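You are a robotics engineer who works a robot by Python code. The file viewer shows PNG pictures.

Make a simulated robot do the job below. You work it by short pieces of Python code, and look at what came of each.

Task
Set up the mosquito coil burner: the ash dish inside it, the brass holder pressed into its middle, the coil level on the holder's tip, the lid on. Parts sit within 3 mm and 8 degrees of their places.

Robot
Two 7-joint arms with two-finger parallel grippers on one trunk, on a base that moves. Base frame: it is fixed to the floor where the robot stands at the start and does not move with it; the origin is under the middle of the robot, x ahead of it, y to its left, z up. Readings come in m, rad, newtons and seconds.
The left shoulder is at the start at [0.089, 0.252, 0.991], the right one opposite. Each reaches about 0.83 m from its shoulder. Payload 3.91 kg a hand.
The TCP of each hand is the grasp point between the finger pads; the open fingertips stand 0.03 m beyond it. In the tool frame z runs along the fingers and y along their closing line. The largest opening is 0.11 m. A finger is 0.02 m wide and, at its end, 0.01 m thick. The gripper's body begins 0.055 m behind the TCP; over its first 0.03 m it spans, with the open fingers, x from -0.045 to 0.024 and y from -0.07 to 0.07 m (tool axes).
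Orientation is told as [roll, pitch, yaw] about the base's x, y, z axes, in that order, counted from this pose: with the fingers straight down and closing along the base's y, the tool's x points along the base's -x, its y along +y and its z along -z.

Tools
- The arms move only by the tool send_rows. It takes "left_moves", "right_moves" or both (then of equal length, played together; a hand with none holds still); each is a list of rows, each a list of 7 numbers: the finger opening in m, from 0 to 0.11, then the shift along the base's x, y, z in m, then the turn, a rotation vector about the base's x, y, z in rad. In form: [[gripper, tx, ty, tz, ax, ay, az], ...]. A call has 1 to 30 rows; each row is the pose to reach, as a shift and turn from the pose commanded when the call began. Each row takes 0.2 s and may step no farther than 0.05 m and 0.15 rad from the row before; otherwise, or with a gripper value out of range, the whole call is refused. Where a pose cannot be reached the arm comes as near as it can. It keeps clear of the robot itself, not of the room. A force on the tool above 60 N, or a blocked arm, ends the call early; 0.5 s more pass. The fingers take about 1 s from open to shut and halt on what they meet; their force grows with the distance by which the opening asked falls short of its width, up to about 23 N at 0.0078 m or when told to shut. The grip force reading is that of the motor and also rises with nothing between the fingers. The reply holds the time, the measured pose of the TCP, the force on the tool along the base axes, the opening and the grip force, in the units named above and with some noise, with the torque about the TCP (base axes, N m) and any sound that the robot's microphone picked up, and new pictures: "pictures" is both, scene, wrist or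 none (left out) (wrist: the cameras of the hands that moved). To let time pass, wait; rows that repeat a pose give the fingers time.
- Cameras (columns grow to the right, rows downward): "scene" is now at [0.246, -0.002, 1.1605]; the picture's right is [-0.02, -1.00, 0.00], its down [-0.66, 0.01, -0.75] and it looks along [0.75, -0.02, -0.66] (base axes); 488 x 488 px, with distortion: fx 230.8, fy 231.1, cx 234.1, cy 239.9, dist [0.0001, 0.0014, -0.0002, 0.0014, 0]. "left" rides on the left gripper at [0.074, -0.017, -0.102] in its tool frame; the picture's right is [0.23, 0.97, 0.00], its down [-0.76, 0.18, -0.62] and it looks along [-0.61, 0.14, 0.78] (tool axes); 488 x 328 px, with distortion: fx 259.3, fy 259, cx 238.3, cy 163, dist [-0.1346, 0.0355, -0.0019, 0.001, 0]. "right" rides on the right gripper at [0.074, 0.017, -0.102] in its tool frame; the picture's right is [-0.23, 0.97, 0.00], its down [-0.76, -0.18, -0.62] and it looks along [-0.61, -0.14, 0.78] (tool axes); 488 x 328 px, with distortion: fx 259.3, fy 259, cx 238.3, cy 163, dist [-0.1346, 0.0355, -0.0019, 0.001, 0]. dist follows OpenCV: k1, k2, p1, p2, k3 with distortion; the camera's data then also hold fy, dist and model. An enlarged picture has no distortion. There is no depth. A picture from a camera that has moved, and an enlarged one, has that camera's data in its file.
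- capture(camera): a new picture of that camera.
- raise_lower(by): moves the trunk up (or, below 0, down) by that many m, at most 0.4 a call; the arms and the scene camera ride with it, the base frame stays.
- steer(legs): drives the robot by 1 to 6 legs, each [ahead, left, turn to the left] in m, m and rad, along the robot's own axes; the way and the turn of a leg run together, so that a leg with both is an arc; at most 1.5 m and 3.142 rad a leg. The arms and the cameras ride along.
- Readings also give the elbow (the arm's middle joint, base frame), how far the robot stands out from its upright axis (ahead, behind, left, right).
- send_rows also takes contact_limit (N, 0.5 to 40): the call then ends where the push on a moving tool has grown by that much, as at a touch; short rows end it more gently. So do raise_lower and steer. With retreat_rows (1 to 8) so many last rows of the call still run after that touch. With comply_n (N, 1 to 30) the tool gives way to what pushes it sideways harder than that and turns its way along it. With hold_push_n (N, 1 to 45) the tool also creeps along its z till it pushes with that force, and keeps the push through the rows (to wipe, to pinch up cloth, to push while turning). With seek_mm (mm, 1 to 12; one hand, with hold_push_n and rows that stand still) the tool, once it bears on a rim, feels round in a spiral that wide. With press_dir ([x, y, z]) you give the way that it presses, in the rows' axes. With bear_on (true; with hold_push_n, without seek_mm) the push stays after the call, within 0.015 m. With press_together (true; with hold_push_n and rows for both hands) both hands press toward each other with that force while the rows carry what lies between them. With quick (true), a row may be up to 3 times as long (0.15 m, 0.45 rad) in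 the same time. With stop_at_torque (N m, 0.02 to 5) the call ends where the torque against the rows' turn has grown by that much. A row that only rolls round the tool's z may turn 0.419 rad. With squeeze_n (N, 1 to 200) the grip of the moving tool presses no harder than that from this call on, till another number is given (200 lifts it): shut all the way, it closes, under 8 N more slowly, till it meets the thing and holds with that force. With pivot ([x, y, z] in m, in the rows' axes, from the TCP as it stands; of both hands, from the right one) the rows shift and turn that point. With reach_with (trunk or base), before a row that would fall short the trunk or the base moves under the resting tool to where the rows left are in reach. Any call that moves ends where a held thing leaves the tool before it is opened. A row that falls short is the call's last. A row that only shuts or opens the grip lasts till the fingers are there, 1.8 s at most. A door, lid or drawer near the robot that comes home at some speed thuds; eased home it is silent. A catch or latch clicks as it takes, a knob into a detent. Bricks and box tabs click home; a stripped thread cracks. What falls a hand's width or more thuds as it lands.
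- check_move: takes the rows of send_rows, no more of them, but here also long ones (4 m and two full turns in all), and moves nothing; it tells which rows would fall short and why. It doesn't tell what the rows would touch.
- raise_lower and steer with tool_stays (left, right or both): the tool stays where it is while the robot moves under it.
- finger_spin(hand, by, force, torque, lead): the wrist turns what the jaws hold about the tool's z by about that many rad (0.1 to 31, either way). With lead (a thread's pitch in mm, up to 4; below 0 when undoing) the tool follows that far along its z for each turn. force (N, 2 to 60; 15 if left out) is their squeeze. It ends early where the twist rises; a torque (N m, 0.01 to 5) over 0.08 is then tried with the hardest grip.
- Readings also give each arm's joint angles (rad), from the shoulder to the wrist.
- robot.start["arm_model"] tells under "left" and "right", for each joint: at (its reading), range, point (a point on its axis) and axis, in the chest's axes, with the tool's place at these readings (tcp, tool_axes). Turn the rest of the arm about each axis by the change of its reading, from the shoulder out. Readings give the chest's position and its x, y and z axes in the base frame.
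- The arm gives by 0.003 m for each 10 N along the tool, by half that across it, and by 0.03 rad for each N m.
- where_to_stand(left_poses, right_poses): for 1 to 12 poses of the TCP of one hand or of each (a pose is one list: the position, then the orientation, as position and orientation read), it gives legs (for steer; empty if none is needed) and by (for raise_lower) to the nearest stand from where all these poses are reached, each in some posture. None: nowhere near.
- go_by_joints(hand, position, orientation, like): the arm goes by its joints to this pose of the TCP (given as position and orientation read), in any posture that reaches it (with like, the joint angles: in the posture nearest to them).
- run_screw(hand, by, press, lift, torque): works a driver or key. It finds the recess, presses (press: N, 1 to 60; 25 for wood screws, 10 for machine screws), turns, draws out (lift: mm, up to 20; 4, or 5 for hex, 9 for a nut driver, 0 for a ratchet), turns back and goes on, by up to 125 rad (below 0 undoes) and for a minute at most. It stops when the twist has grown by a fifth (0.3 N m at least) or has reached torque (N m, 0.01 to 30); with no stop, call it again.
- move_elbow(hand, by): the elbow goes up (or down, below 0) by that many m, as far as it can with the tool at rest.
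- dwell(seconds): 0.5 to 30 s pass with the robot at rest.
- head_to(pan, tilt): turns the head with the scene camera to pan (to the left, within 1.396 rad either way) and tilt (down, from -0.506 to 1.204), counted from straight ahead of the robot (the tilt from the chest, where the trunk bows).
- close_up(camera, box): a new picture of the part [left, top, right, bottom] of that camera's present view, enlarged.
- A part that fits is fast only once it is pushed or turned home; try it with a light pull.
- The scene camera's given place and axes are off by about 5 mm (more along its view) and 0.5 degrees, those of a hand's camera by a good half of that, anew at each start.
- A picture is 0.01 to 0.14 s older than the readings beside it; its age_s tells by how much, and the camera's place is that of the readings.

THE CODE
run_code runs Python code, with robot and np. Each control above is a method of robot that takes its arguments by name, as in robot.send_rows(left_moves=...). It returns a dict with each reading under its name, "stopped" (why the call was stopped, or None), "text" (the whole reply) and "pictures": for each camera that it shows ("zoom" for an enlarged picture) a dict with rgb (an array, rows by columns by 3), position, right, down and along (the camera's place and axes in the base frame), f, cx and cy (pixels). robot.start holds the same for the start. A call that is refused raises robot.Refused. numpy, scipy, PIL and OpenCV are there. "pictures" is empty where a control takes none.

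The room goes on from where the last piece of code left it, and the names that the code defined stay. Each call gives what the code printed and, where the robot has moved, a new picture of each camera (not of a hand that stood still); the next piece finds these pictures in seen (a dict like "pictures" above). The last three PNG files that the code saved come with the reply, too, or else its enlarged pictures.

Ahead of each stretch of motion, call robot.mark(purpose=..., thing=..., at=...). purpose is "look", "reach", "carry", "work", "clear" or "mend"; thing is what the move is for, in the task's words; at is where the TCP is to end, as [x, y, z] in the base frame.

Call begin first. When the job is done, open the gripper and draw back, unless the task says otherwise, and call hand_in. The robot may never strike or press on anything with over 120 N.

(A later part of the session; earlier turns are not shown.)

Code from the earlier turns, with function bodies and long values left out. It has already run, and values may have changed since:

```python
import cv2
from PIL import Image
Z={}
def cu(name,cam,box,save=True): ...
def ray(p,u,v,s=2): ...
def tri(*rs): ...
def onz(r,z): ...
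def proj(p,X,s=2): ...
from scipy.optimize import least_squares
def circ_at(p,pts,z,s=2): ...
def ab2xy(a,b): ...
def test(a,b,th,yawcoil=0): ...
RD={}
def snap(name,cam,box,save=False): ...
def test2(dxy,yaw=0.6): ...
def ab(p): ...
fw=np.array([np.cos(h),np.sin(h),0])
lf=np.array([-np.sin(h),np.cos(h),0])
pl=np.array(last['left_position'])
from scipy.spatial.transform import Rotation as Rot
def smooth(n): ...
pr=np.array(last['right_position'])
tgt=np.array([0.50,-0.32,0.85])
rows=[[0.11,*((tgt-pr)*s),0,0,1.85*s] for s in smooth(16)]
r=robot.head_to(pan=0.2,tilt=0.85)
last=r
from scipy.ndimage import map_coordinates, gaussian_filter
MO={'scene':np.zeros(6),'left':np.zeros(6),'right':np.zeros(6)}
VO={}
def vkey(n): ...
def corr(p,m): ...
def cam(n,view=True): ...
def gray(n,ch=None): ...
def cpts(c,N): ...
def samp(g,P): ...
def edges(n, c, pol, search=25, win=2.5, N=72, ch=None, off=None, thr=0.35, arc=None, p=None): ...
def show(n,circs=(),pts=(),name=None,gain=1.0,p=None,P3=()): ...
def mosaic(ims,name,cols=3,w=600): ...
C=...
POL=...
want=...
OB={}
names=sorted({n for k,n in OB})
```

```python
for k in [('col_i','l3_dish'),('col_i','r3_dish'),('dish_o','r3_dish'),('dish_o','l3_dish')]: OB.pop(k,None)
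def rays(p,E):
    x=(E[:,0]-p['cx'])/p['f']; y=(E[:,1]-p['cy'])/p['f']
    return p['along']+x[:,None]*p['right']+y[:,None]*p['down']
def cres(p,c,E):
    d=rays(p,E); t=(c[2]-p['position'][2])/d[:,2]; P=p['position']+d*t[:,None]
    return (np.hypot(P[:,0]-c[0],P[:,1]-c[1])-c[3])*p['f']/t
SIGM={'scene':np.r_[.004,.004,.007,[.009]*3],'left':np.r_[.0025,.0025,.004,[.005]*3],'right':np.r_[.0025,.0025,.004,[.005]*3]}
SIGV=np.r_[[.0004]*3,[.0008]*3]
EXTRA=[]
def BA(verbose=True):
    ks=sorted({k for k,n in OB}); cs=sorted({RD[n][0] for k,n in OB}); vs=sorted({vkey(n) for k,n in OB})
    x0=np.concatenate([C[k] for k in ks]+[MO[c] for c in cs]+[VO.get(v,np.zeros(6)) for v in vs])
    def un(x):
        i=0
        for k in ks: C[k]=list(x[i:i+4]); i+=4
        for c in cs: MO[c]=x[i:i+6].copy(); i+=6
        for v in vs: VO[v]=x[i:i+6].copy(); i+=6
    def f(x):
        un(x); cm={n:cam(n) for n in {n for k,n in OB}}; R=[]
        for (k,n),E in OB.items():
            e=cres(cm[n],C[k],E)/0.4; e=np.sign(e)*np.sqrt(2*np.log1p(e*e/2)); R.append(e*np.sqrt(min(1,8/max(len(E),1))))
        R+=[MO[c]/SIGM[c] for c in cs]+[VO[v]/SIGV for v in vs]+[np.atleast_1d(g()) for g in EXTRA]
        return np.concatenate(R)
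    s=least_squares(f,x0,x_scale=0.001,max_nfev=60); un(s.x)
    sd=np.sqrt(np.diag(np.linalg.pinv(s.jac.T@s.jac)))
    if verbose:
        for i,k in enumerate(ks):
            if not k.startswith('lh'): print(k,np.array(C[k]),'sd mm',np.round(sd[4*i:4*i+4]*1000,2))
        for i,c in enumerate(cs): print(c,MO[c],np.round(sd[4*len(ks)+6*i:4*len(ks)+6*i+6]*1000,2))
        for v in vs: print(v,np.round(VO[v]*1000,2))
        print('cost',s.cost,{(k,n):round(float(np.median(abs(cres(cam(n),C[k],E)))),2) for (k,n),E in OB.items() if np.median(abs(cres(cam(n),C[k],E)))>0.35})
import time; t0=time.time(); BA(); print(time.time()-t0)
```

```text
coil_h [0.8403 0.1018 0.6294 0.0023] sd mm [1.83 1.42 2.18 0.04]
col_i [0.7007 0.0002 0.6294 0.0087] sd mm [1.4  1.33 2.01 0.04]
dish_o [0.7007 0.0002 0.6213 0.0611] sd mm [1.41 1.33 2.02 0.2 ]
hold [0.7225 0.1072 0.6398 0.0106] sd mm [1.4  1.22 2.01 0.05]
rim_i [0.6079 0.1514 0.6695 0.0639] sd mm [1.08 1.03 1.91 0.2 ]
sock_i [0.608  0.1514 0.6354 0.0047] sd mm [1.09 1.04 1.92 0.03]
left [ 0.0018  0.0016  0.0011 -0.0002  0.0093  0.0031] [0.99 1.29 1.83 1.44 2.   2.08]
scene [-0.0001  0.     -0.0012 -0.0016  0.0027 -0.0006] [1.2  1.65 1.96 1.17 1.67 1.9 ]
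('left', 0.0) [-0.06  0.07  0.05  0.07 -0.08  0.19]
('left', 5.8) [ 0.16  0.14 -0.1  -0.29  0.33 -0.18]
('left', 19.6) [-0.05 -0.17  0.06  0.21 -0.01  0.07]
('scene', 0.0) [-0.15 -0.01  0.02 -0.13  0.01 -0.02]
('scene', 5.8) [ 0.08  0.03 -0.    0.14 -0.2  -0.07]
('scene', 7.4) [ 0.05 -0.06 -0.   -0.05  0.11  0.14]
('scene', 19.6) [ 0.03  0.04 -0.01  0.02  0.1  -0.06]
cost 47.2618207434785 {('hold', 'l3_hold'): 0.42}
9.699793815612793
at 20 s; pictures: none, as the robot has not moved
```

```python
def T2(*a): return tri(*[ray(cam(n),u,v) for n,u,v in a])
print('corner near',T2(('s_board',256,836),('l_board',674,80)))
print('corner right',T2(('s_board',896,457),('l_board',94,329)))
print('corner far',T2(('s_board',570,132),('s3_coil',682,122)))
print('tip',T2(('s_coil',333,726),('l_lid',216,305),('s3_coil',243,696)))
print('knob',T2(('s_lid',422,362),('l_lid',696,469)))
hs=[T2(('s_lid',490,522),('l_lid',662,345)),T2(('s_lid',388,539),('l_lid',735,347)),T2(('s_lid',564,461),('l_lid',613,381))]; print(hs)
def zfor(n,u,v,c,r):
    from scipy.optimize import brentq
    zs=np.arange(0.58,0.70,0.0001); d=np.array([np.linalg.norm(onz(ray(cam(n),u,v),z)[:2]-np.array(c[:2]))-r for z in zs])
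    return [round(zs[i],4) for i in range(len(zs)-1) if d[i]*d[i+1]<0]
print('dish floor',zfor('s3_dish',535,290,C['dish_o'],0.0596),zfor('s_dish',520,263,C['dish_o'],0.0596))
print('collar od',circ_at(cam('s3_dish'),[(483,497),(548,439),(614,503),(548,561)],C['col_i'][2]))
print('collar base',zfor('s3_dish',545,590,C['col_i'],0.0131),zfor('s_dish',520,516,C['col_i'],0.0131))
print('sock od',circ_at(cam('s3_pot'),[(455,487),(500,443),(540,478),(494,523)],C['sock_i'][2]))
print('sock base',zfor('s3_pot',512,558,C['sock_i'],0.008),zfor('s_pot',513,586,C['sock_i'],0.008))
print('rim od',circ_at(cam('s3_pot'),[(85,480),(520,82),(837,370),(410,791)],C['rim_i'][2]))
print('pot floor',zfor('s3_pot',550,222,C['rim_i'],0.0639),zfor('s_pot',560,313,C['rim_i'],0.0639),zfor('l_pot',540,520,C['rim_i'],0.0639))
print('pot base',zfor('s3_pot',460,883,C['rim_i'],0.068),zfor('s_pot',450,857,C['rim_i'],0.068))
print('holder base',zfor('s_coil',349,866,C['hold'],0.0106),zfor('s_coil',358,925,C['hold'],0.0106))
print('coil bottom',[onz(ray(cam('s3_coil'),*q),C['coil_h'][2]) for q in [(460,538),(256,375),(450,214),(638,355),(697,375),(668,373)]])
mosaic([show(n,gain=1.3) for n in ['s3_lid','l3_lid','l3_coil','s3_board']],'m1',cols=2,w=800)
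```

```text
corner near (array([0.5017, 0.1764, 0.6132]), [0.6, 0.6])
corner right (array([ 0.6856, -0.0968,  0.6111]), [0.5, 0.5])
corner far (array([0.9514, 0.0801, 0.6107]), [0.2, 0.2])
tip (array([0.7225, 0.1071, 0.6512]), [0.4, 0.2, 0.5])
knob (array([0.7623, 0.2401, 0.6435]), [0.1, 0.1])
[(array([0.735 , 0.2241, 0.6235]), [0.0, 0.0]), (array([0.7325, 0.2449, 0.6217]), [0.2, 0.2]), (array([0.7522, 0.2124, 0.6234]), [0.1, 0.1])]
dish floor [np.float64(0.6083)] [np.float64(0.6107)]
collar od (array([0.7007, 0.0002]), np.float64(0.013149736248382898), array([-0.,  0., -0.,  0.]))
collar base [np.float64(0.6158)] [np.float64(0.5824), np.float64(0.6148)]
sock od (array([0.608 , 0.1511]), np.float64(0.008031428582074715), array([ 0.0001, -0.0001,  0.0001, -0.0001]))
sock base [np.float64(0.5845), np.float64(0.6179)] [np.float64(0.5962), np.float64(0.6182)]
rim od (array([0.6079, 0.1513]), np.float64(0.06781820920349618), array([-0.,  0., -0.,  0.]))
pot floor [np.float64(0.6192)] [np.float64(0.6168)] [np.float64(0.6186)]
pot base [np.float64(0.6194)] [np.float64(0.6189)]
holder base [np.float64(0.6046), np.float64(0.6281)] [np.float64(0.5885), np.float64(0.6126)]
coil bottom [array([0.7905, 0.0836, 0.6294]), array([0.8171, 0.1457, 0.6294]), array([0.8822, 0.1206, 0.6294]), array([0.8561, 0.0625, 0.6294]), array([0.8554, 0.0474, 0.6294]), array([0.8534, 0.054 , 0.6294])]
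at 20 s; pictures: m1.png
```

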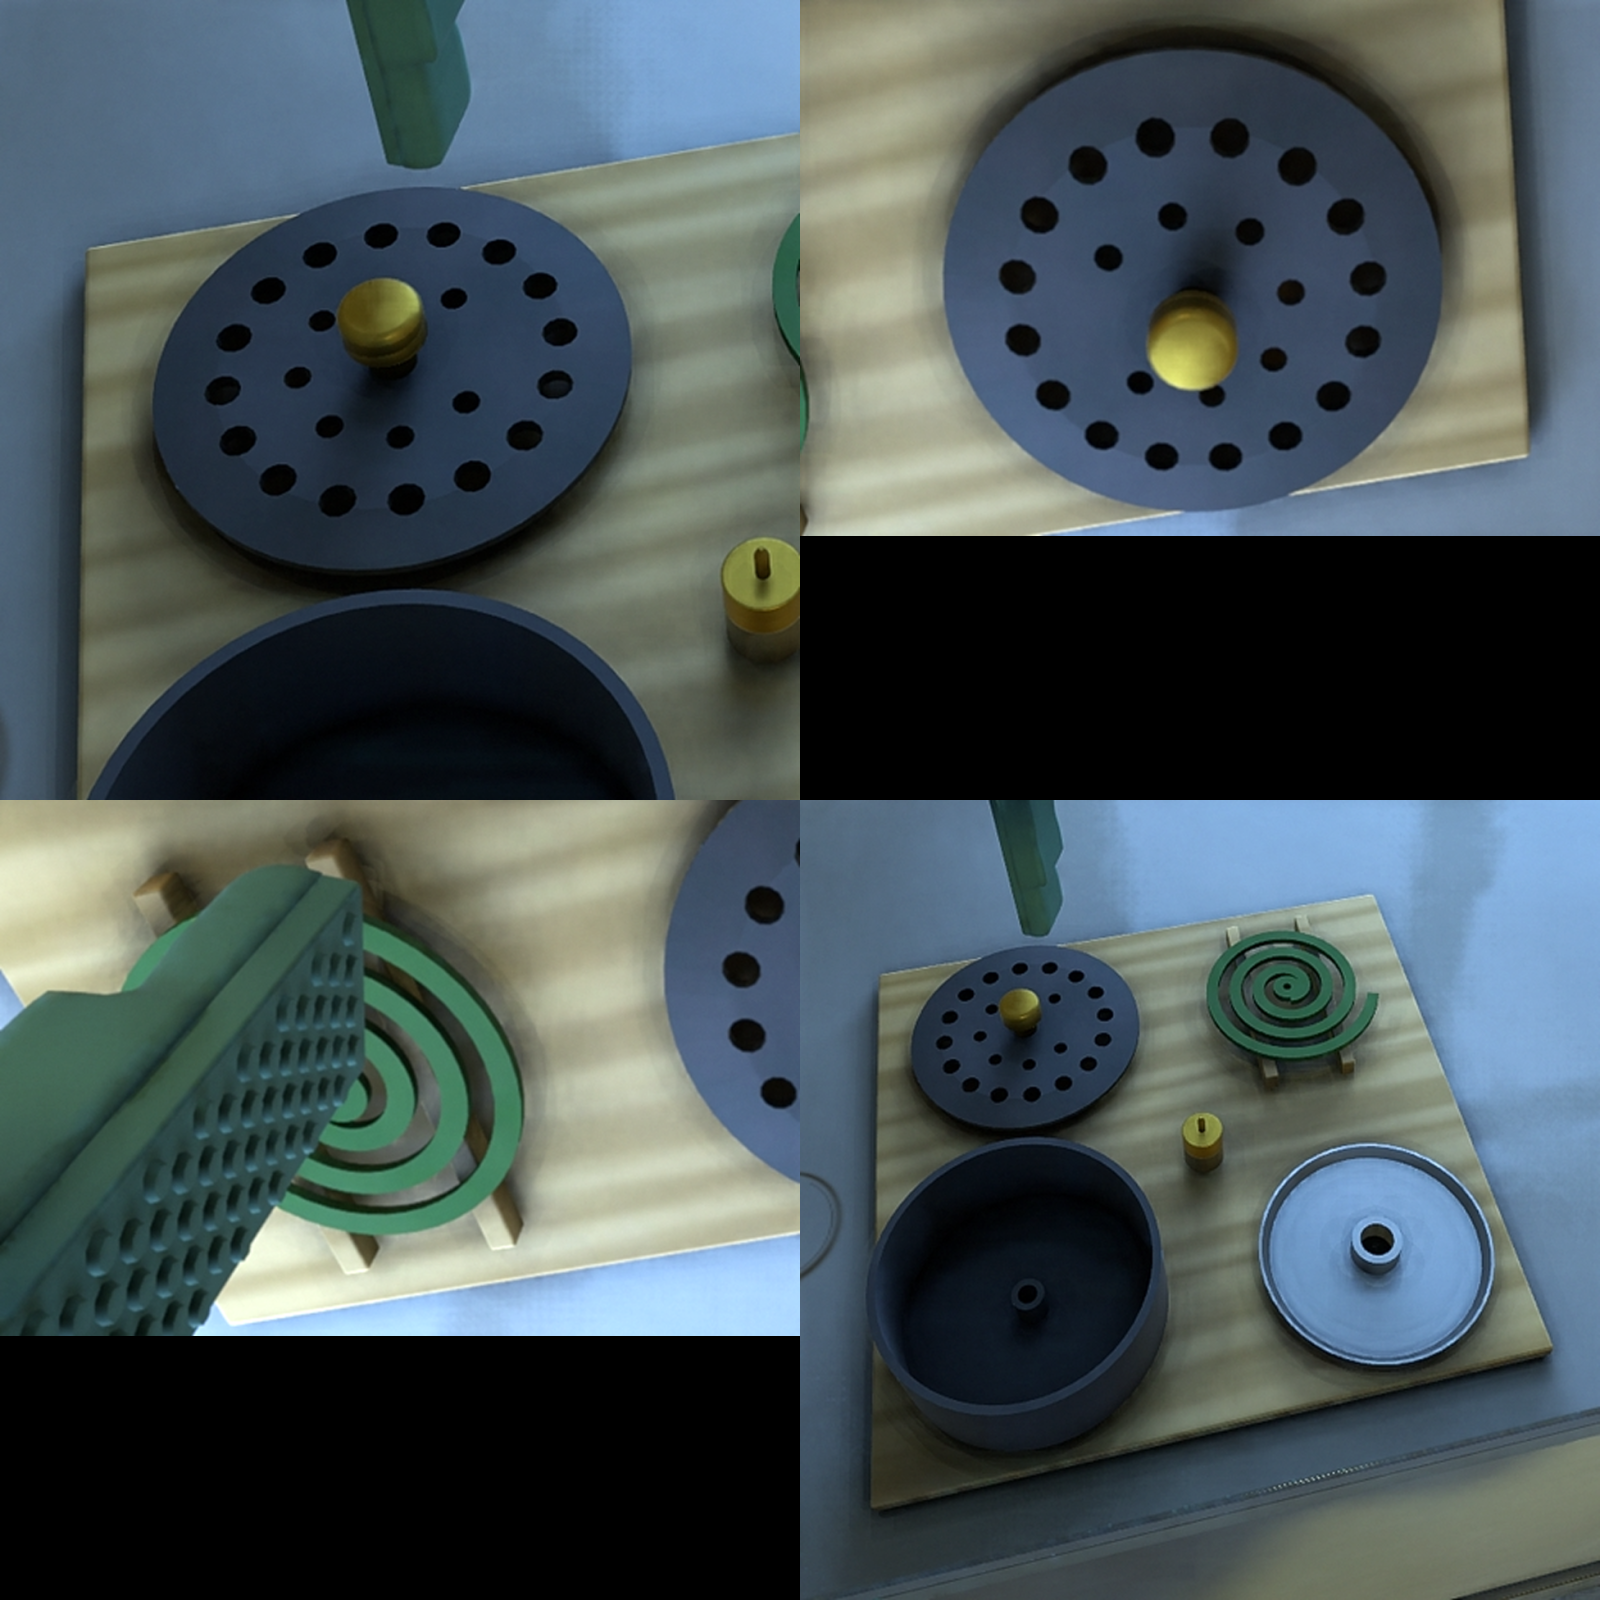

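```python
p=cam('l3_lid'); sc=976/800
hp=[(1173,216),(1250,231),(1291,292),(1274,359),(1108,257)]
for i,(u,v) in enumerate(hp):
    X=onz(ray(p,(u-800)*sc,v*sc),0.6245); C['lh%d'%i]=[X[0],X[1],0.6245,0.0038]
    for n in ['l3_lid','l_lid','l1_lid','s_lid','s3_lid']:
        E,o=edges(n,C['lh%d'%i],1,search=6,win=2,N=16)
        if len(E)>=14: OB[('lh%d'%i,n)]=E
        else: print('few',i,n,len(E))
for k,n in [('col_i','l3_dish'),('dish_o','l3_dish')]:
    OB[(k,n)],o=edges(n,C[k],POL[k][0],search=6,win=2,ch=POL[k][1]); print(k,o,len(OB[(k,n)]))
OB[('coil_h','s3_lid')]=np.zeros((0,2)); OB.pop(('coil_h','s3_lid'))
BA()
print([np.array(C['lh%d'%i]) for i in range(5)])
```

```text
col_i [0. 1.] 64
dish_o [0. 0.] 39
coil_h [0.8407 0.1017 0.6298 0.0023] sd mm [1.72 1.33 2.02 0.04]
col_i [ 0.7011 -0.0001  0.6297  0.0087] sd mm [1.35 1.26 1.91 0.04]
dish_o [ 0.701  -0.0001  0.6217  0.0611] sd mm [1.35 1.26 1.93 0.19]
hold [0.7228 0.107  0.6401 0.0107] sd mm [1.34 1.16 1.91 0.04]
rim_i [0.6082 0.1513 0.6697 0.064 ] sd mm [1.04 0.99 1.84 0.19]
sock_i [0.6083 0.1513 0.6356 0.0047] sd mm [1.05 0.99 1.85 0.03]
left [0.0025 0.002  0.0013 0.     0.0069 0.0023] [0.87 1.25 1.81 1.23 1.54 1.88]
scene [ 0.0003 -0.0003 -0.0019 -0.0013  0.0026 -0.0006] [1.16 1.59 1.92 1.05 1.57 1.77]
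('left', 0.0) [ 0.01  0.08  0.17  0.33 -0.13 -0.18]
('left', 5.8) [ 0.08  0.11 -0.12 -0.3   0.65 -0.1 ]
('left', 19.6) [-0.03 -0.14 -0.04 -0.03 -0.34  0.34]
('scene', 0.0) [-0.13 -0.03 -0.05 -0.15 -0.07 -0.03]
('scene', 5.8) [ 0.07  0.02  0.    0.14 -0.2  -0.14]
('scene', 7.4) [ 0.04 -0.07  0.02 -0.02  0.13  0.09]
('scene', 19.6) [0.02 0.07 0.03 0.02 0.15 0.07]
cost 77.32804812978543 {('hold', 'l3_hold'): 0.49}
[array([0.7349, 0.2238, 0.624 , 0.0037]), array([0.7309, 0.2441, 0.624 , 0.0038]), array([0.7424, 0.2614, 0.624 , 0.0037]), array([0.7627, 0.2654, 0.624 , 0.0037]), array([0.7521, 0.2122, 0.6241, 0.0037])]
at 20 s; pictures: none, as the robot has not moved
```

```python
def Rof(o): return Rot.from_euler('xyz',o)
def lp(): return np.array(last['left_position'])
def ly(): return last['left_orientation'][2]
G=[0.11]
def plan(wps,yaw=None,grip=None,v=0.16,n=None,rnd=0.03,level=True,gspan=(0,1),yspan=(0,1)):
    P=np.array([lp()]+[np.array(w,float) for w in wps])
    # round the corners
    Q=[P[0]]
    for i in range(1,len(P)-1):
        a,b=P[i-1]-P[i],P[i+1]-P[i]; r_=min(rnd,np.linalg.norm(a)*0.5,np.linalg.norm(b)*0.5)
        A=P[i]+a/np.linalg.norm(a)*r_; Bq=P[i]+b/np.linalg.norm(b)*r_
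        Q+=[(1-t)**2*A+2*t*(1-t)*P[i]+t*t*Bq for t in np.linspace(0,1,9)]
    Q=np.array(Q+[P[-1]]); L=np.r_[0,np.cumsum(np.linalg.norm(np.diff(Q,axis=0),axis=1)+1e-9)]
    o=last['left_orientation']; yaw=o[2] if yaw is None else yaw
    rv=(Rof([0,0,yaw])*Rof(o).inv()).as_rotvec() if level else np.array([0,0,yaw-o[2]])
    n=n or int(min(30,max(2,np.ceil(L[-1]/v/0.2),np.ceil(np.linalg.norm(rv)/0.11/(yspan[1]-yspan[0])))))
    g1=G[0] if grip is None else grip; rows=[]
    for s in smooth(n):
        X=np.array([np.interp(s*L[-1],L,Q[:,j]) for j in range(3)])
        sg=np.clip((s-gspan[0])/(gspan[1]-gspan[0]),0,1); sy=np.clip((s-yspan[0])/(yspan[1]-yspan[0]),0,1)
        rows.append([float(G[0]+(g1-G[0])*sg),*map(float,X-P[0]),*map(float,rv*sy)])
    return rows
def send(rows,**kw):
    global last
    r=robot.send_rows(left_moves=rows,**kw); last=r; G[0]=rows[-1][0]
    print('t',r['time_s'],'pos',r['left_position'],'ori',r['left_orientation'],'F',r['left_ft_force'],'T',r['left_ft_torque'],'w',r['left_gripper_width'],'gf',r['left_grip_force'],'stop',r['stopped'])
    ex=[l for l in r['text'].split('\n') if not l.startswith(('time_s','left_','right_','trunk','robot x','stands','chest','head pan','stops so','right joints'))]
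    if ex: print(ex)
    return r
def lsnap(name,X,half,camn='left',save=False):
    p=corr(robot.capture(camera=camn)['pictures'][camn],MO[camn]); u,v=proj(p,np.array(X[:3]),1)[0]
    hh=half*(328/488 if camn!='scene' else 1); W,H=488,(488 if camn=='scene' else 328)
    u=np.clip(u,half,W-half); v=np.clip(v,hh,H-hh)
    return snap(name,camn,[int(u-half),int(v-hh),int(u+half),int(v+hh)],save)
tgt=[0.701,0.0,0.705]
rows=plan([[0.695,0.03,0.77],tgt],yaw=0.15,grip=0.052,rnd=0.08)
print(robot.check_move(left_moves=rows)['text'])
robot.mark(purpose='reach',thing='ash dish',at=tgt)
send(rows)
lsnap('l4_dish',C['col_i'],130); lsnap('l4_col',C['col_i'],45); lsnap('l4_hold',C['hold'],60)
show('l4_dish',[C['col_i'],C['dish_o'],C['hold']],name='a')
```

```text
every row is in reach
t 21.8 pos [0.701, 0.0006, 0.7035] ori [0.002, -0.002, 0.146] F [-0.5, 0.3, 0.1] T [0.02, 0.0, 0.01] w 0.052 gf 0.1 stop None
["left joints allow a turn about the tool's z of: [4.363, -1.92]"]
at 22 s; pictures: scene, left, a.png
```

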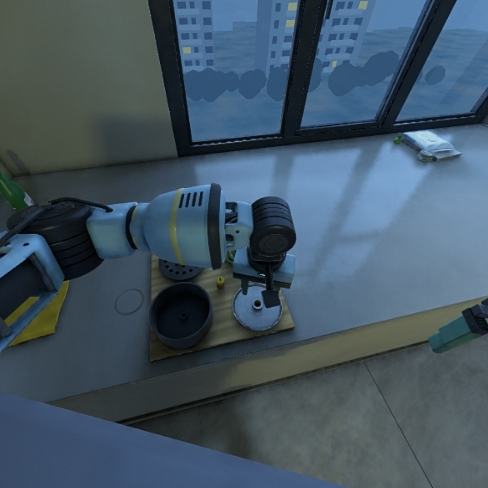

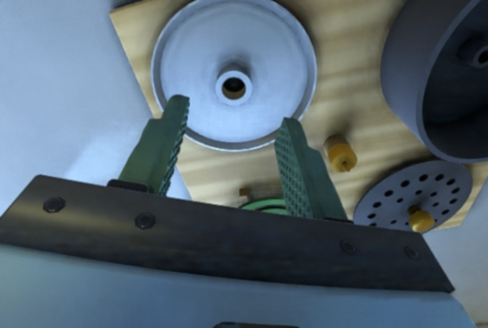

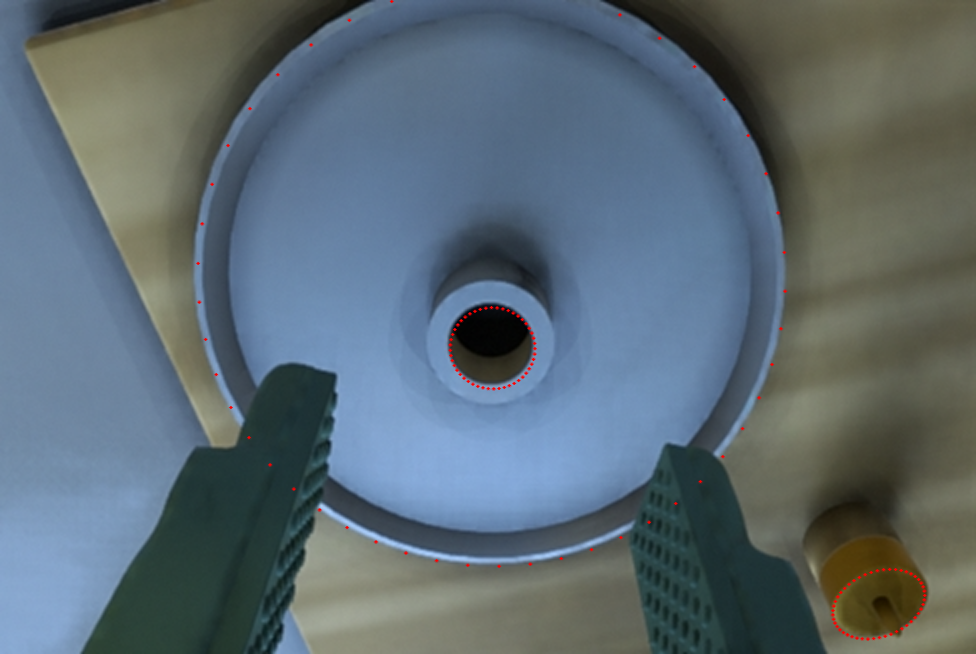

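```python
def add(k,n,search=10,win=2.5,N=None,**kw):
    pol,ch=POL.get(k,(1,None)); N=N or (72 if C[k][3]>0.02 else 32)
    E,o=edges(n,C[k],pol,search=search,win=win,ch=ch,N=N,**kw); OB[(k,n)]=E; print(k,n,len(E),o); return E
snap('l4_pot','left',[370,0,488,170]); snap('l4_lid','left',[350,150,488,240]); snap('l4_fing','left',[130,70,340,210])
add('col_i','l4_col'); add('dish_o','l4_dish'); add('hold','l4_hold')
for i in (0,1,4): add('lh%d'%i,'l4_lid',search=10,win=2,N=16)
BA()
def toolpts(n,T):
    r=RD[n][1]; R=Rof(r['left_orientation']).as_matrix()@np.diag([-1,1,-1]); return np.array(r['left_position'])+np.atleast_2d(T)@R.T
def fpts(n):
    w=RD[n][1]['left_gripper_width']/2
    return toolpts(n,[[x,s*(w+d),z] for s in (-1,1) for x in (-.01,.01) for d in (0,.01) for z in (0.03,0.02,0.0)])
show('l4_fing',P3=[fpts('l4_fing')],name='a',gain=1.5)
mosaic([show(n,circs=C.values(),gain=1.4) for n in ['l4_col','l4_hold','l4_lid','l4_pot']],'m1',cols=2,w=700)
```

```text
col_i l4_col 32 [-2. -5.]
dish_o l4_dish 54 [-1. -2.]
hold l4_hold 28 [ 1. -3.]
lh0 l4_lid 16 [2. 0.]
lh1 l4_lid 16 [2. 0.]
lh4 l4_lid 16 [2. 0.]
coil_h [0.8401 0.1005 0.63   0.0023] sd mm [1.09 1.08 1.95 0.04]
col_i [ 0.7004 -0.0009  0.6297  0.0087] sd mm [0.91 1.   1.86 0.02]
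dish_o [ 0.7004 -0.0009  0.6217  0.0611] sd mm [0.91 1.01 1.86 0.1 ]
hold [0.7224 0.1061 0.6402 0.0107] sd mm [0.88 0.98 1.85 0.03]
rim_i [0.6079 0.1506 0.6698 0.064 ] sd mm [0.77 0.9  1.8  0.1 ]
sock_i [0.608  0.1507 0.6356 0.0047] sd mm [0.78 0.9  1.8  0.03]
left [ 0.0025  0.0016  0.0015 -0.0002  0.0049  0.0038] [0.83 1.08 1.76 1.12 1.12 1.39]
scene [ 0.0002  0.0002 -0.0021 -0.0013  0.0041  0.001 ] [0.94 1.35 1.67 1.   1.24 1.37]
('left', 0.0) [ 0.    0.13  0.14  0.14 -0.11  0.04]
('left', 5.8) [ 0.09  0.1  -0.23 -0.34  0.67  0.11]
('left', 19.6) [-0.2  -0.26 -0.26  0.27 -0.45  0.13]
('left', 21.8) [ 0.17  0.07  0.36 -0.08  0.02 -0.19]
('scene', 0.0) [-0.2  -0.03  0.03 -0.03  0.02 -0.02]
('scene', 5.8) [ 0.06  0.03 -0.02  0.16 -0.18 -0.23]
('scene', 7.4) [ 0.09 -0.08 -0.03 -0.06  0.1   0.25]
('scene', 19.6) [ 0.05  0.08  0.01 -0.08  0.08  0.01]
cost 94.70898382908392 {('hold', 'l3_hold'): 0.53, ('hold', 'l4_hold'): 0.8}
at 22 s; pictures: a.png, m1.png
```

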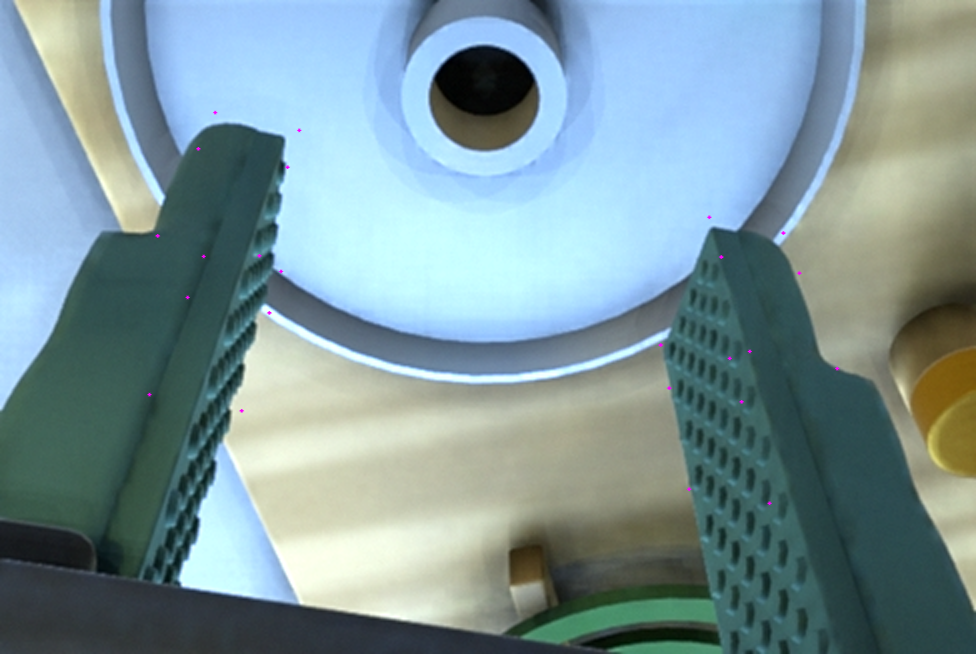

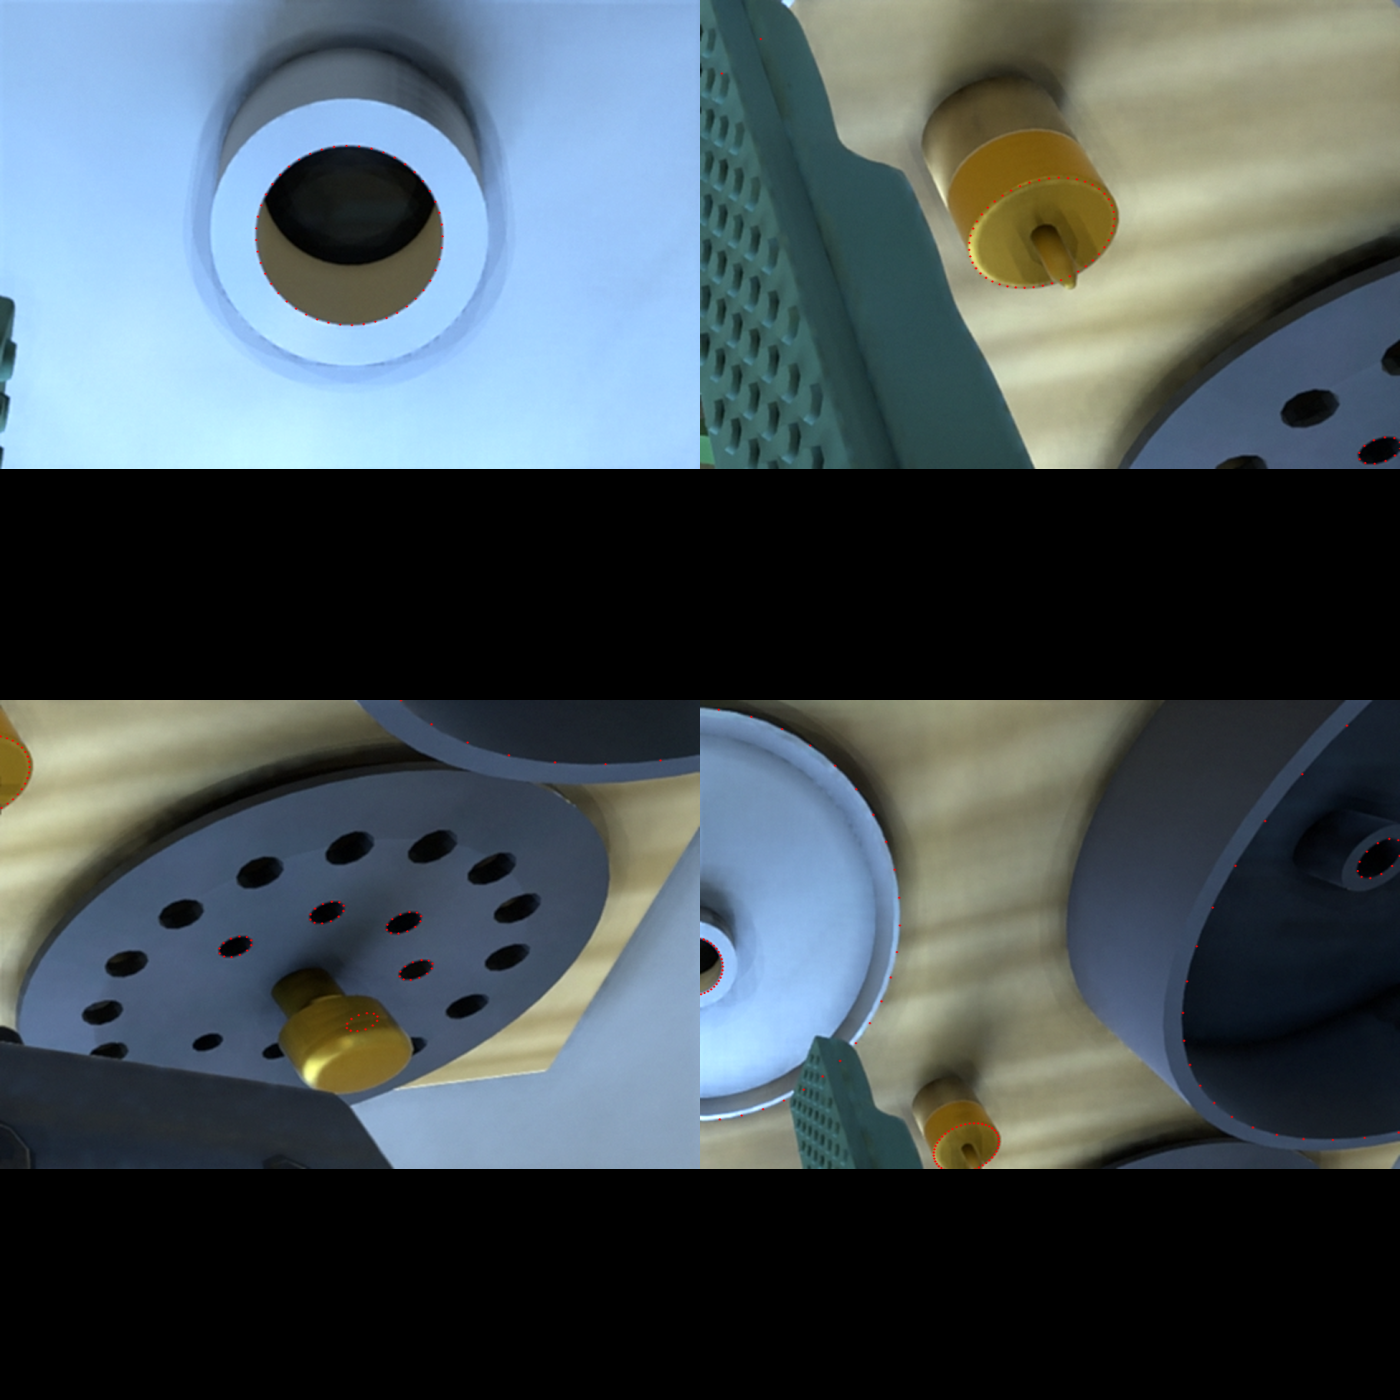

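```python
add('rim_i','l4_pot',search=3,win=2)
tgt=[0.7004,-0.0009,0.6485]
robot.mark(purpose='reach',thing='ash dish',at=tgt)
send(plan([tgt],yaw=0.148,grip=0.042,v=0.07))
lsnap('l5_dish',C['col_i'],150); lsnap('l5_col',C['col_i'],70); lsnap('s5',C['col_i'],40,'scene')
show('l5_col',[C['col_i']],P3=[fpts('l5_col')],name='a'); show('s5',[C['col_i'],C['dish_o']],P3=[fpts('s5')],name='b',gain=1.4)
```

```text
rim_i l4_pot 28 [0. 0.]
t 23.3 pos [0.7022, 0.0009, 0.6484] ori [0.003, 0.003, 0.151] F [-0.4, -0.6, -0.4] T [-0.01, -0.01, 0.0] w 0.042 gf 0.1 stop None
["left joints allow a turn about the tool's z of: [4.363, -2.094]"]
at 23 s; pictures: scene, left, a.png, b.png
```

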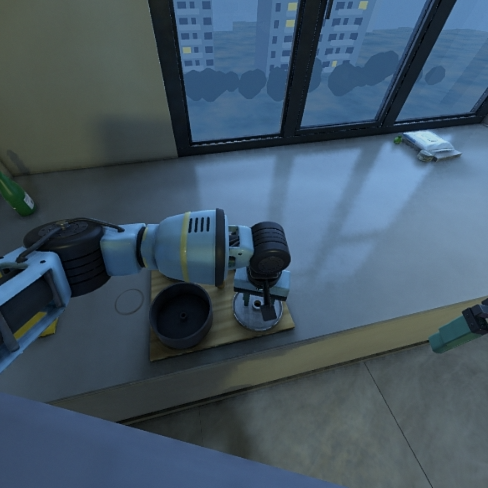

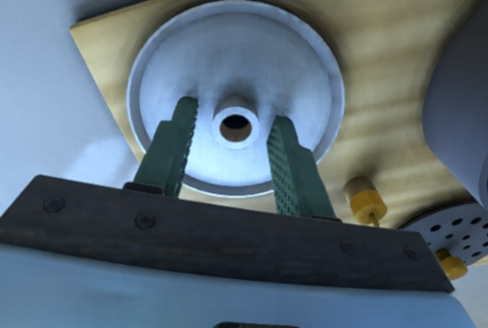

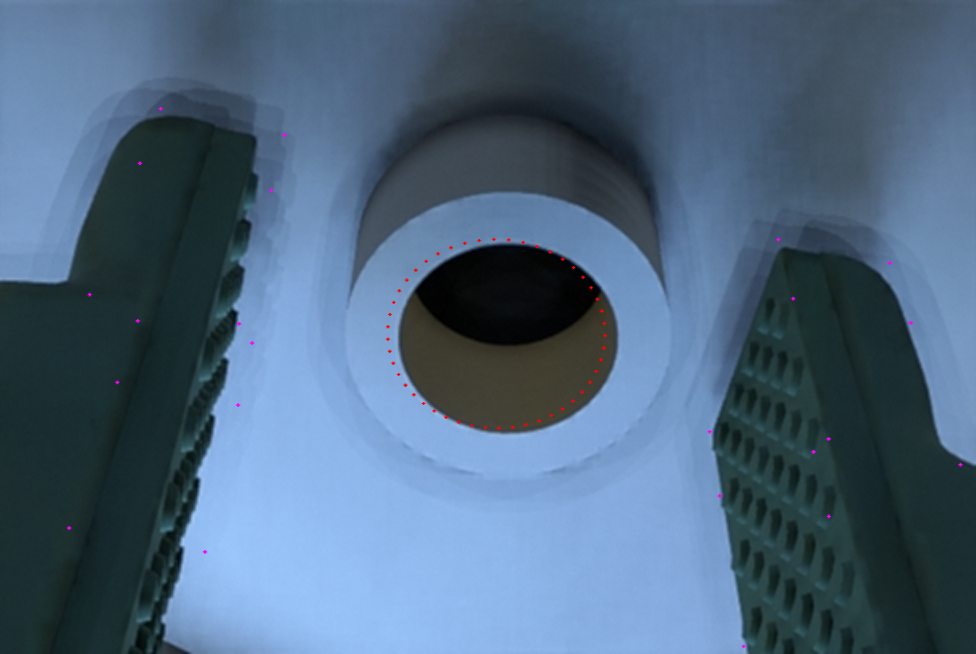

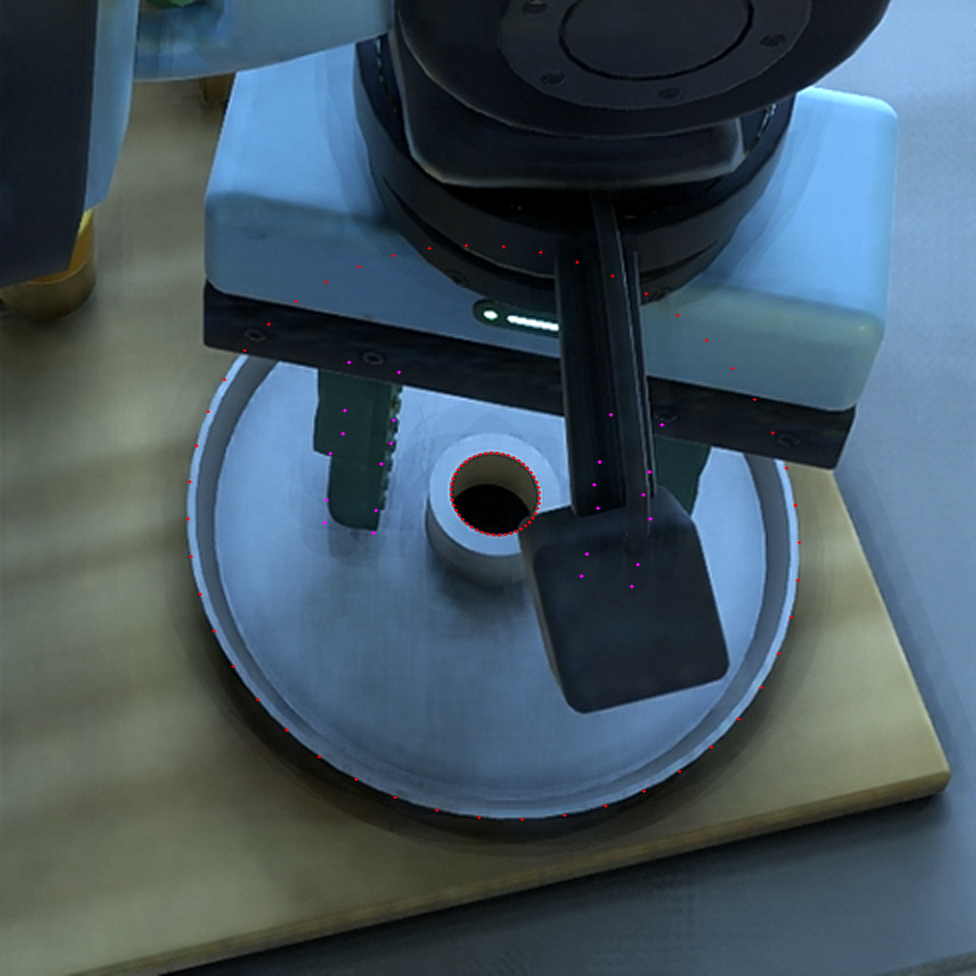

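```python
print(last['text'])
print(last['pictures'].keys())
for n in ['l5_dish','l5_col']: print(Z[n]['position'],Z[n]['along'],Z[n]['age_s'])
for i in range(4):
    r=robot.capture(camera='left'); print(r.keys(),r['text'],r['pictures']['left']['position'],r['pictures']['left']['along'])
lsnap('l5b_col',C['col_i'],70)
for n in ['l5_col','l5b_col']:
    E,o=edges(n,C['col_i'],1,search=12,N=32); print(circ_at(cam(n),E,C['col_i'][2],1)[:2])
print(Z['l4_col']['position'],toolpts('l4_col',[0.074,-0.017,-0.102]),Z['l5_col']['position'],toolpts('l5_col',[0.074,-0.017,-0.102]))
```

```text
time_s: 23.3
left_position: [0.7022, 0.0009, 0.6484]
left_orientation: [0.003, 0.003, 0.151]
left_ft_force: [-0.4, -0.6, -0.4]
left_ft_torque: [-0.01, -0.01, 0.0]
left_gripper_width: 0.042
left_grip_force: 0.1
left_joint angles: [1.822, 0.229, -1.543, 1.552, 1.206, -1.508, 1.311]
left_elbow: [0.5556, 0.2683, 0.87]
right_position: [0.6444, -0.3138, 0.8516]
right_orientation: [-0.003, 0.0, 0.169]
right_ft_force: [0.8, 0.7, 0.3]
right_ft_torque: [0.04, 0.0, 0.0]
right_gripper_width: 0.1098
right_grip_force: 0.0
right_joint angles: [2.63, 1.206, -1.868, 2.346, 1.752, -1.545, 1.115]
right_elbow: [0.5274, -0.6003, 1.043]
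left joints allow a turn about the tool's z of: [4.363, -2.094]
trunk travel left (down, up): [-0.251, 0.263]
robot x, y, heading: [0.2133, -0.0927, 0.172]
stands out: [0.542, 0.321, 0.358, 0.621]
chest position: [0.2865, -0.0812, 1.0032]
chest axes: [[0.7957, 0.1364, -0.5901], [-0.169, 0.9856, 0.0], [0.5817, 0.0997, 0.8073]]
head pan, tilt: [0.201, 0.852]
stops so far: 2
dict_keys([])
[ 0.6319 -0.0296  0.7517] [ 0.575   0.2326 -0.7844] 0.079
[ 0.6319 -0.0296  0.7517] [ 0.575   0.2326 -0.7844] 0.079
dict_keys(['stopped', 'text', 'taken', 'pictures']) taken [ 0.6319 -0.0296  0.7517] [ 0.575   0.2326 -0.7844]
dict_keys(['stopped', 'text', 'taken', 'pictures']) taken [ 0.6319 -0.0296  0.7517] [ 0.575   0.2326 -0.7844]
dict_keys(['stopped', 'text', 'taken', 'pictures']) taken [ 0.6319 -0.0296  0.7517] [ 0.575   0.2326 -0.7844]
dict_keys(['stopped', 'text', 'taken', 'pictures']) taken [ 0.6319 -0.0296  0.7517] [ 0.575   0.2326 -0.7844]
(array([0.7005, 0.0002]), np.float64(0.008807835195761641))
(array([0.7005, 0.0002]), np.float64(0.008809846644716962))
[ 0.6304 -0.0292  0.8058] [[ 0.6301 -0.0272  0.8053]] [ 0.6319 -0.0296  0.7517] [[ 0.6319 -0.0273  0.7506]]
at 23 s; pictures: 108_zoom.png
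```

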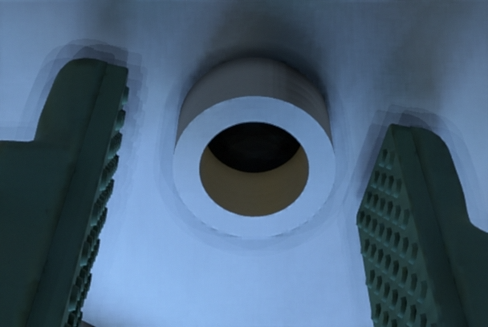

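```python
add('col_i','l5_col',search=12); add('dish_o','l5_dish',search=8)
robot.mark(purpose='reach',thing='ash dish',at=list(lp()))
send([[0.0,0,0,0,0,0,0]],squeeze_n=20)
lsnap('l6_dish',C['col_i'],150); lsnap('l6_col',C['col_i'],70); lsnap('s6',C['col_i'],40,'scene')
for n in ['l6_col','s6']:
    E,o=edges(n,C['col_i'],1,search=12,N=32); print(circ_at(cam(n),E,C['col_i'][2],1)[:2])
show('l6_col',[C['col_i']],P3=[fpts('l6_col')],name='a')
```

```text
col_i l5_col 32 [6. 3.]
dish_o l5_dish 45 [2. 1.]
t 24.3 pos [0.7022, 0.001, 0.6485] ori [0.005, 0.003, 0.151] F [-0.1, 0.3, -0.1] T [0.04, -0.02, 0.0] w 0.0253 gf 17.7 stop None
["left joints allow a turn about the tool's z of: [4.363, -2.094]"]
(array([ 0.7005, -0.0002]), np.float64(0.008804907287166274))
(array([ 0.7005, -0.0011]), np.float64(0.008725159287076185))
at 24 s; pictures: scene, left, a.png
```

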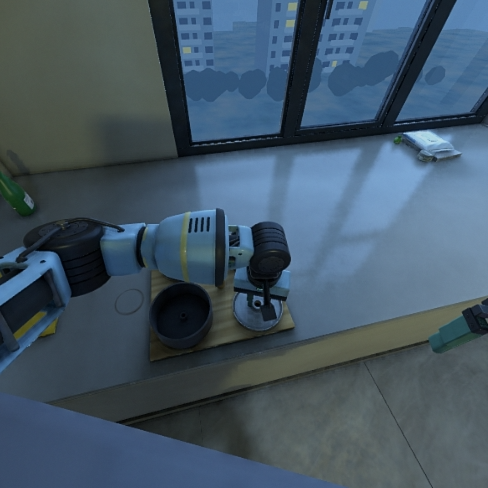

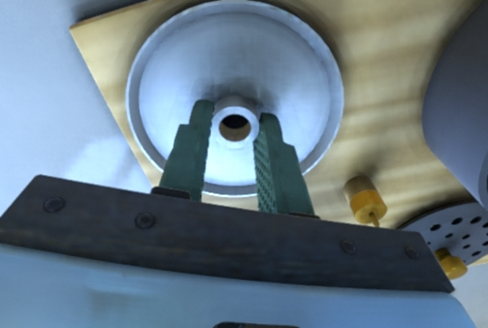

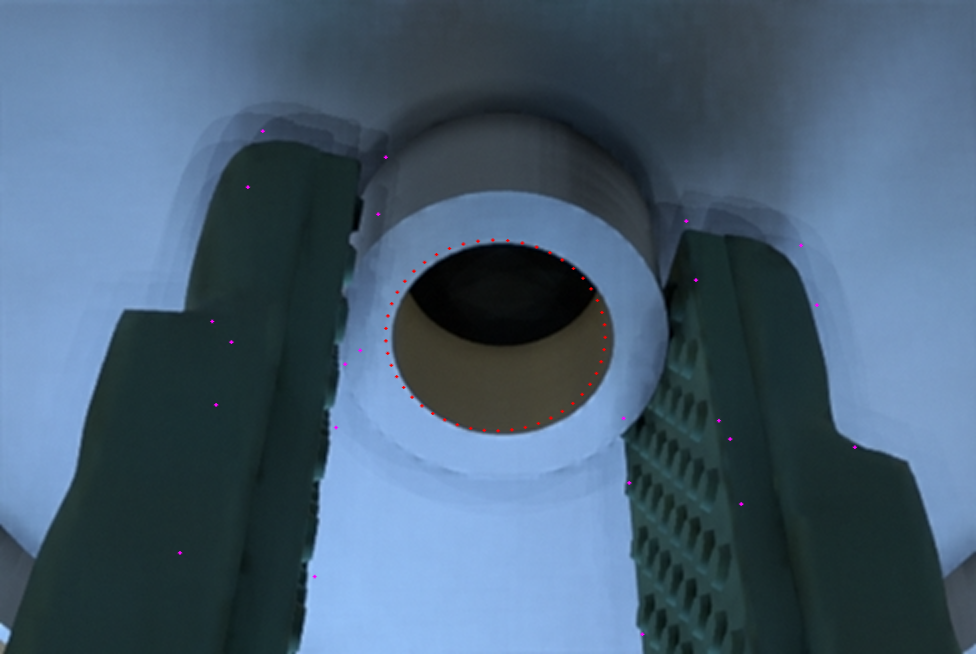

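```python
tgt=[0.6097,0.1523,0.716]
rows=plan([[0.7022,0.001,0.735],[0.6097,0.1523,0.735],tgt],v=0.11,rnd=0.045,level=False)
print(robot.check_move(left_moves=rows)['text'])
robot.mark(purpose='carry',thing='ash dish',at=[0.6097,0.1523,0.655])
send(rows)
D=lambda: [*(lp()+np.array([-0.0017,-0.0012,0.6297-0.6485])),0.0087]
def Dr(): d=D(); return [d[0],d[1],d[2]-0.008,0.0611]
snap('l7_all','left',[60,0,420,242]); lsnap('l7_col',D(),70); lsnap('s7',[0.608,0.15,0.675],44,'scene')
ro=[*C['rim_i'][:3],0.0679]
show('l7_all',[D(),Dr(),C['rim_i'],ro],name='a',gain=1.3); show('s7',[D(),Dr(),C['rim_i'],ro,C['sock_i']],name='b',gain=1.4)
```

```text
every row is in reach
t 27.1 pos [0.6089, 0.1482, 0.7168] ori [0.003, 0.003, 0.151] F [-0.1, 0.0, -1.7] T [-0.03, -0.03, -0.01] w 0.0252 gf 17.4 stop None
["left joints allow a turn about the tool's z of: [4.363, -1.745]"]
at 27 s; pictures: scene, left, a.png, b.png
```

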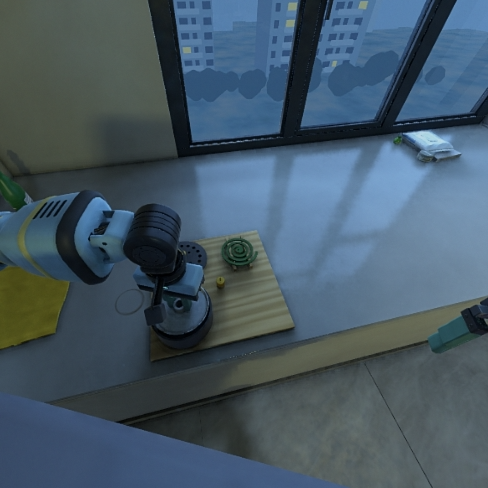

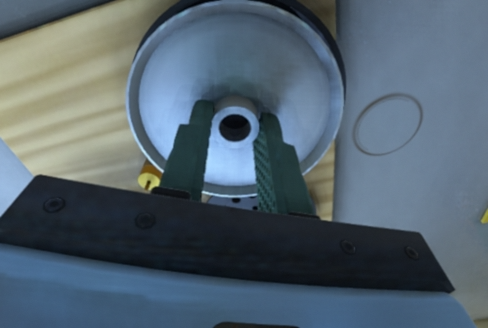

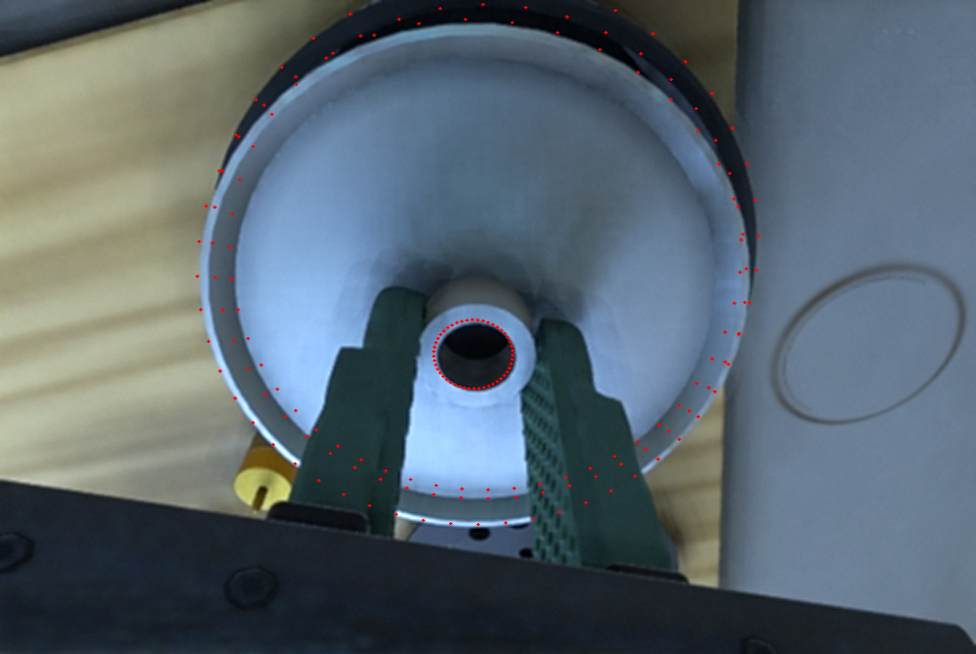

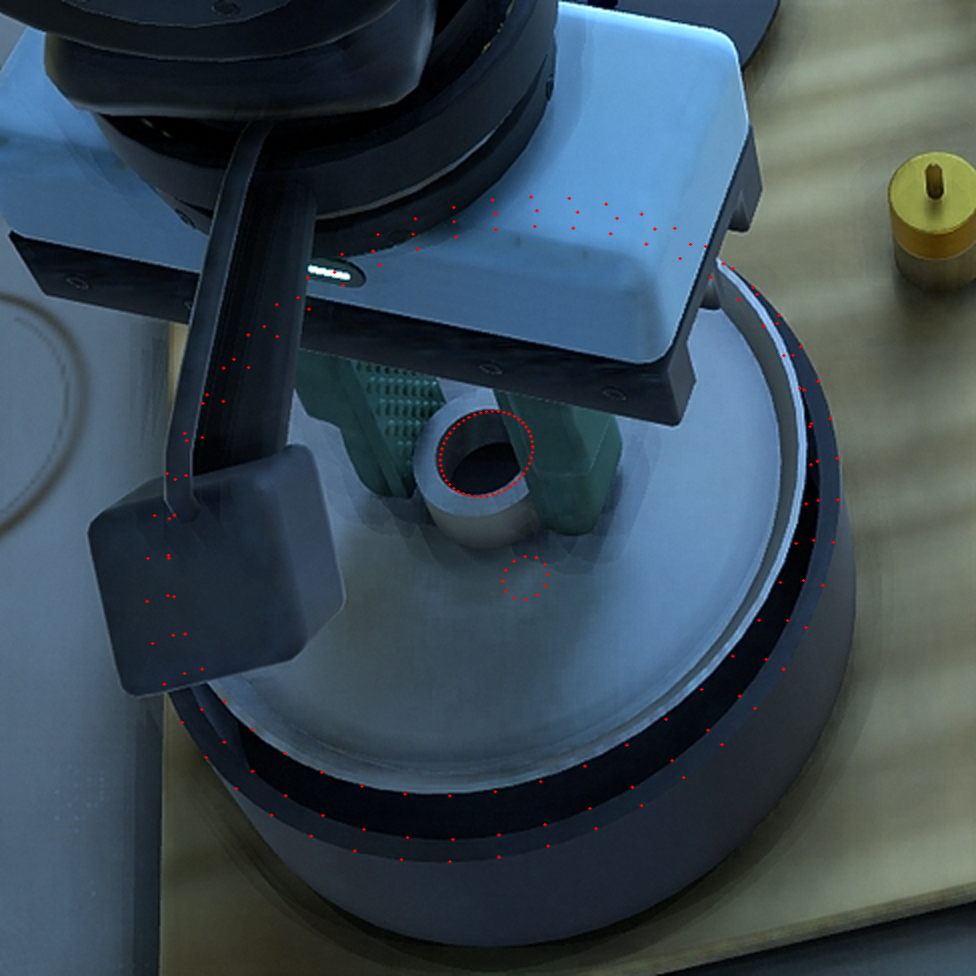

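```python
def fitc(n,c,pol,ch=None,search=6,win=2.5,N=90,arc=None,fixr=True,p=None,ret=False):
    p=p or cam(n)
    E,o=edges(n,c,pol,search=search,win=win,N=N,ch=ch,arc=arc,p=p)
    f=lambda x: cres(p,[x[0],x[1],c[2],c[3] if fixr else x[2]],E)
    s=least_squares(f,[c[0],c[1]] if fixr else [c[0],c[1],c[3]],loss='cauchy',f_scale=0.4,x_scale=0.001)
    print(n,'fit',s.x,'n',len(E),'med',round(float(np.median(abs(s.fun))),2))
    return (s.x,E) if ret else s.x
a,E1=fitc('s7',Dr(),-1,arc=(150,320),ret=True); b,E2=fitc('s7',C['rim_i'],1,arc=(150,290),ret=True); print('scene: dish-pot',a-b)
show('s7',pts=[E1,E2],name='b',gain=1.5)
a,E1=fitc('l7_all',Dr(),-1,ret=True); b,E2=fitc('l7_all',ro,1,arc=(100,270),search=8,ret=True); print('hand: dish-pot',a-b)
fitc('l7_col',D(),1)
show('l7_all',pts=[E1,E2],name='a',gain=1.5)
```

```text
s7 fit [0.6072 0.148 ] n 42 med 0.12
s7 fit [0.6079 0.1505] n 34 med 0.07
scene: dish-pot [-0.0007 -0.0025]
l7_all fit [0.6075 0.1478] n 71 med 0.3
l7_all fit [0.6083 0.1503] n 29 med 0.16
hand: dish-pot [-0.0008 -0.0025]
l7_col fit [0.6078 0.1481] n 90 med 0.38
at 27 s; pictures: b.png, a.png
```

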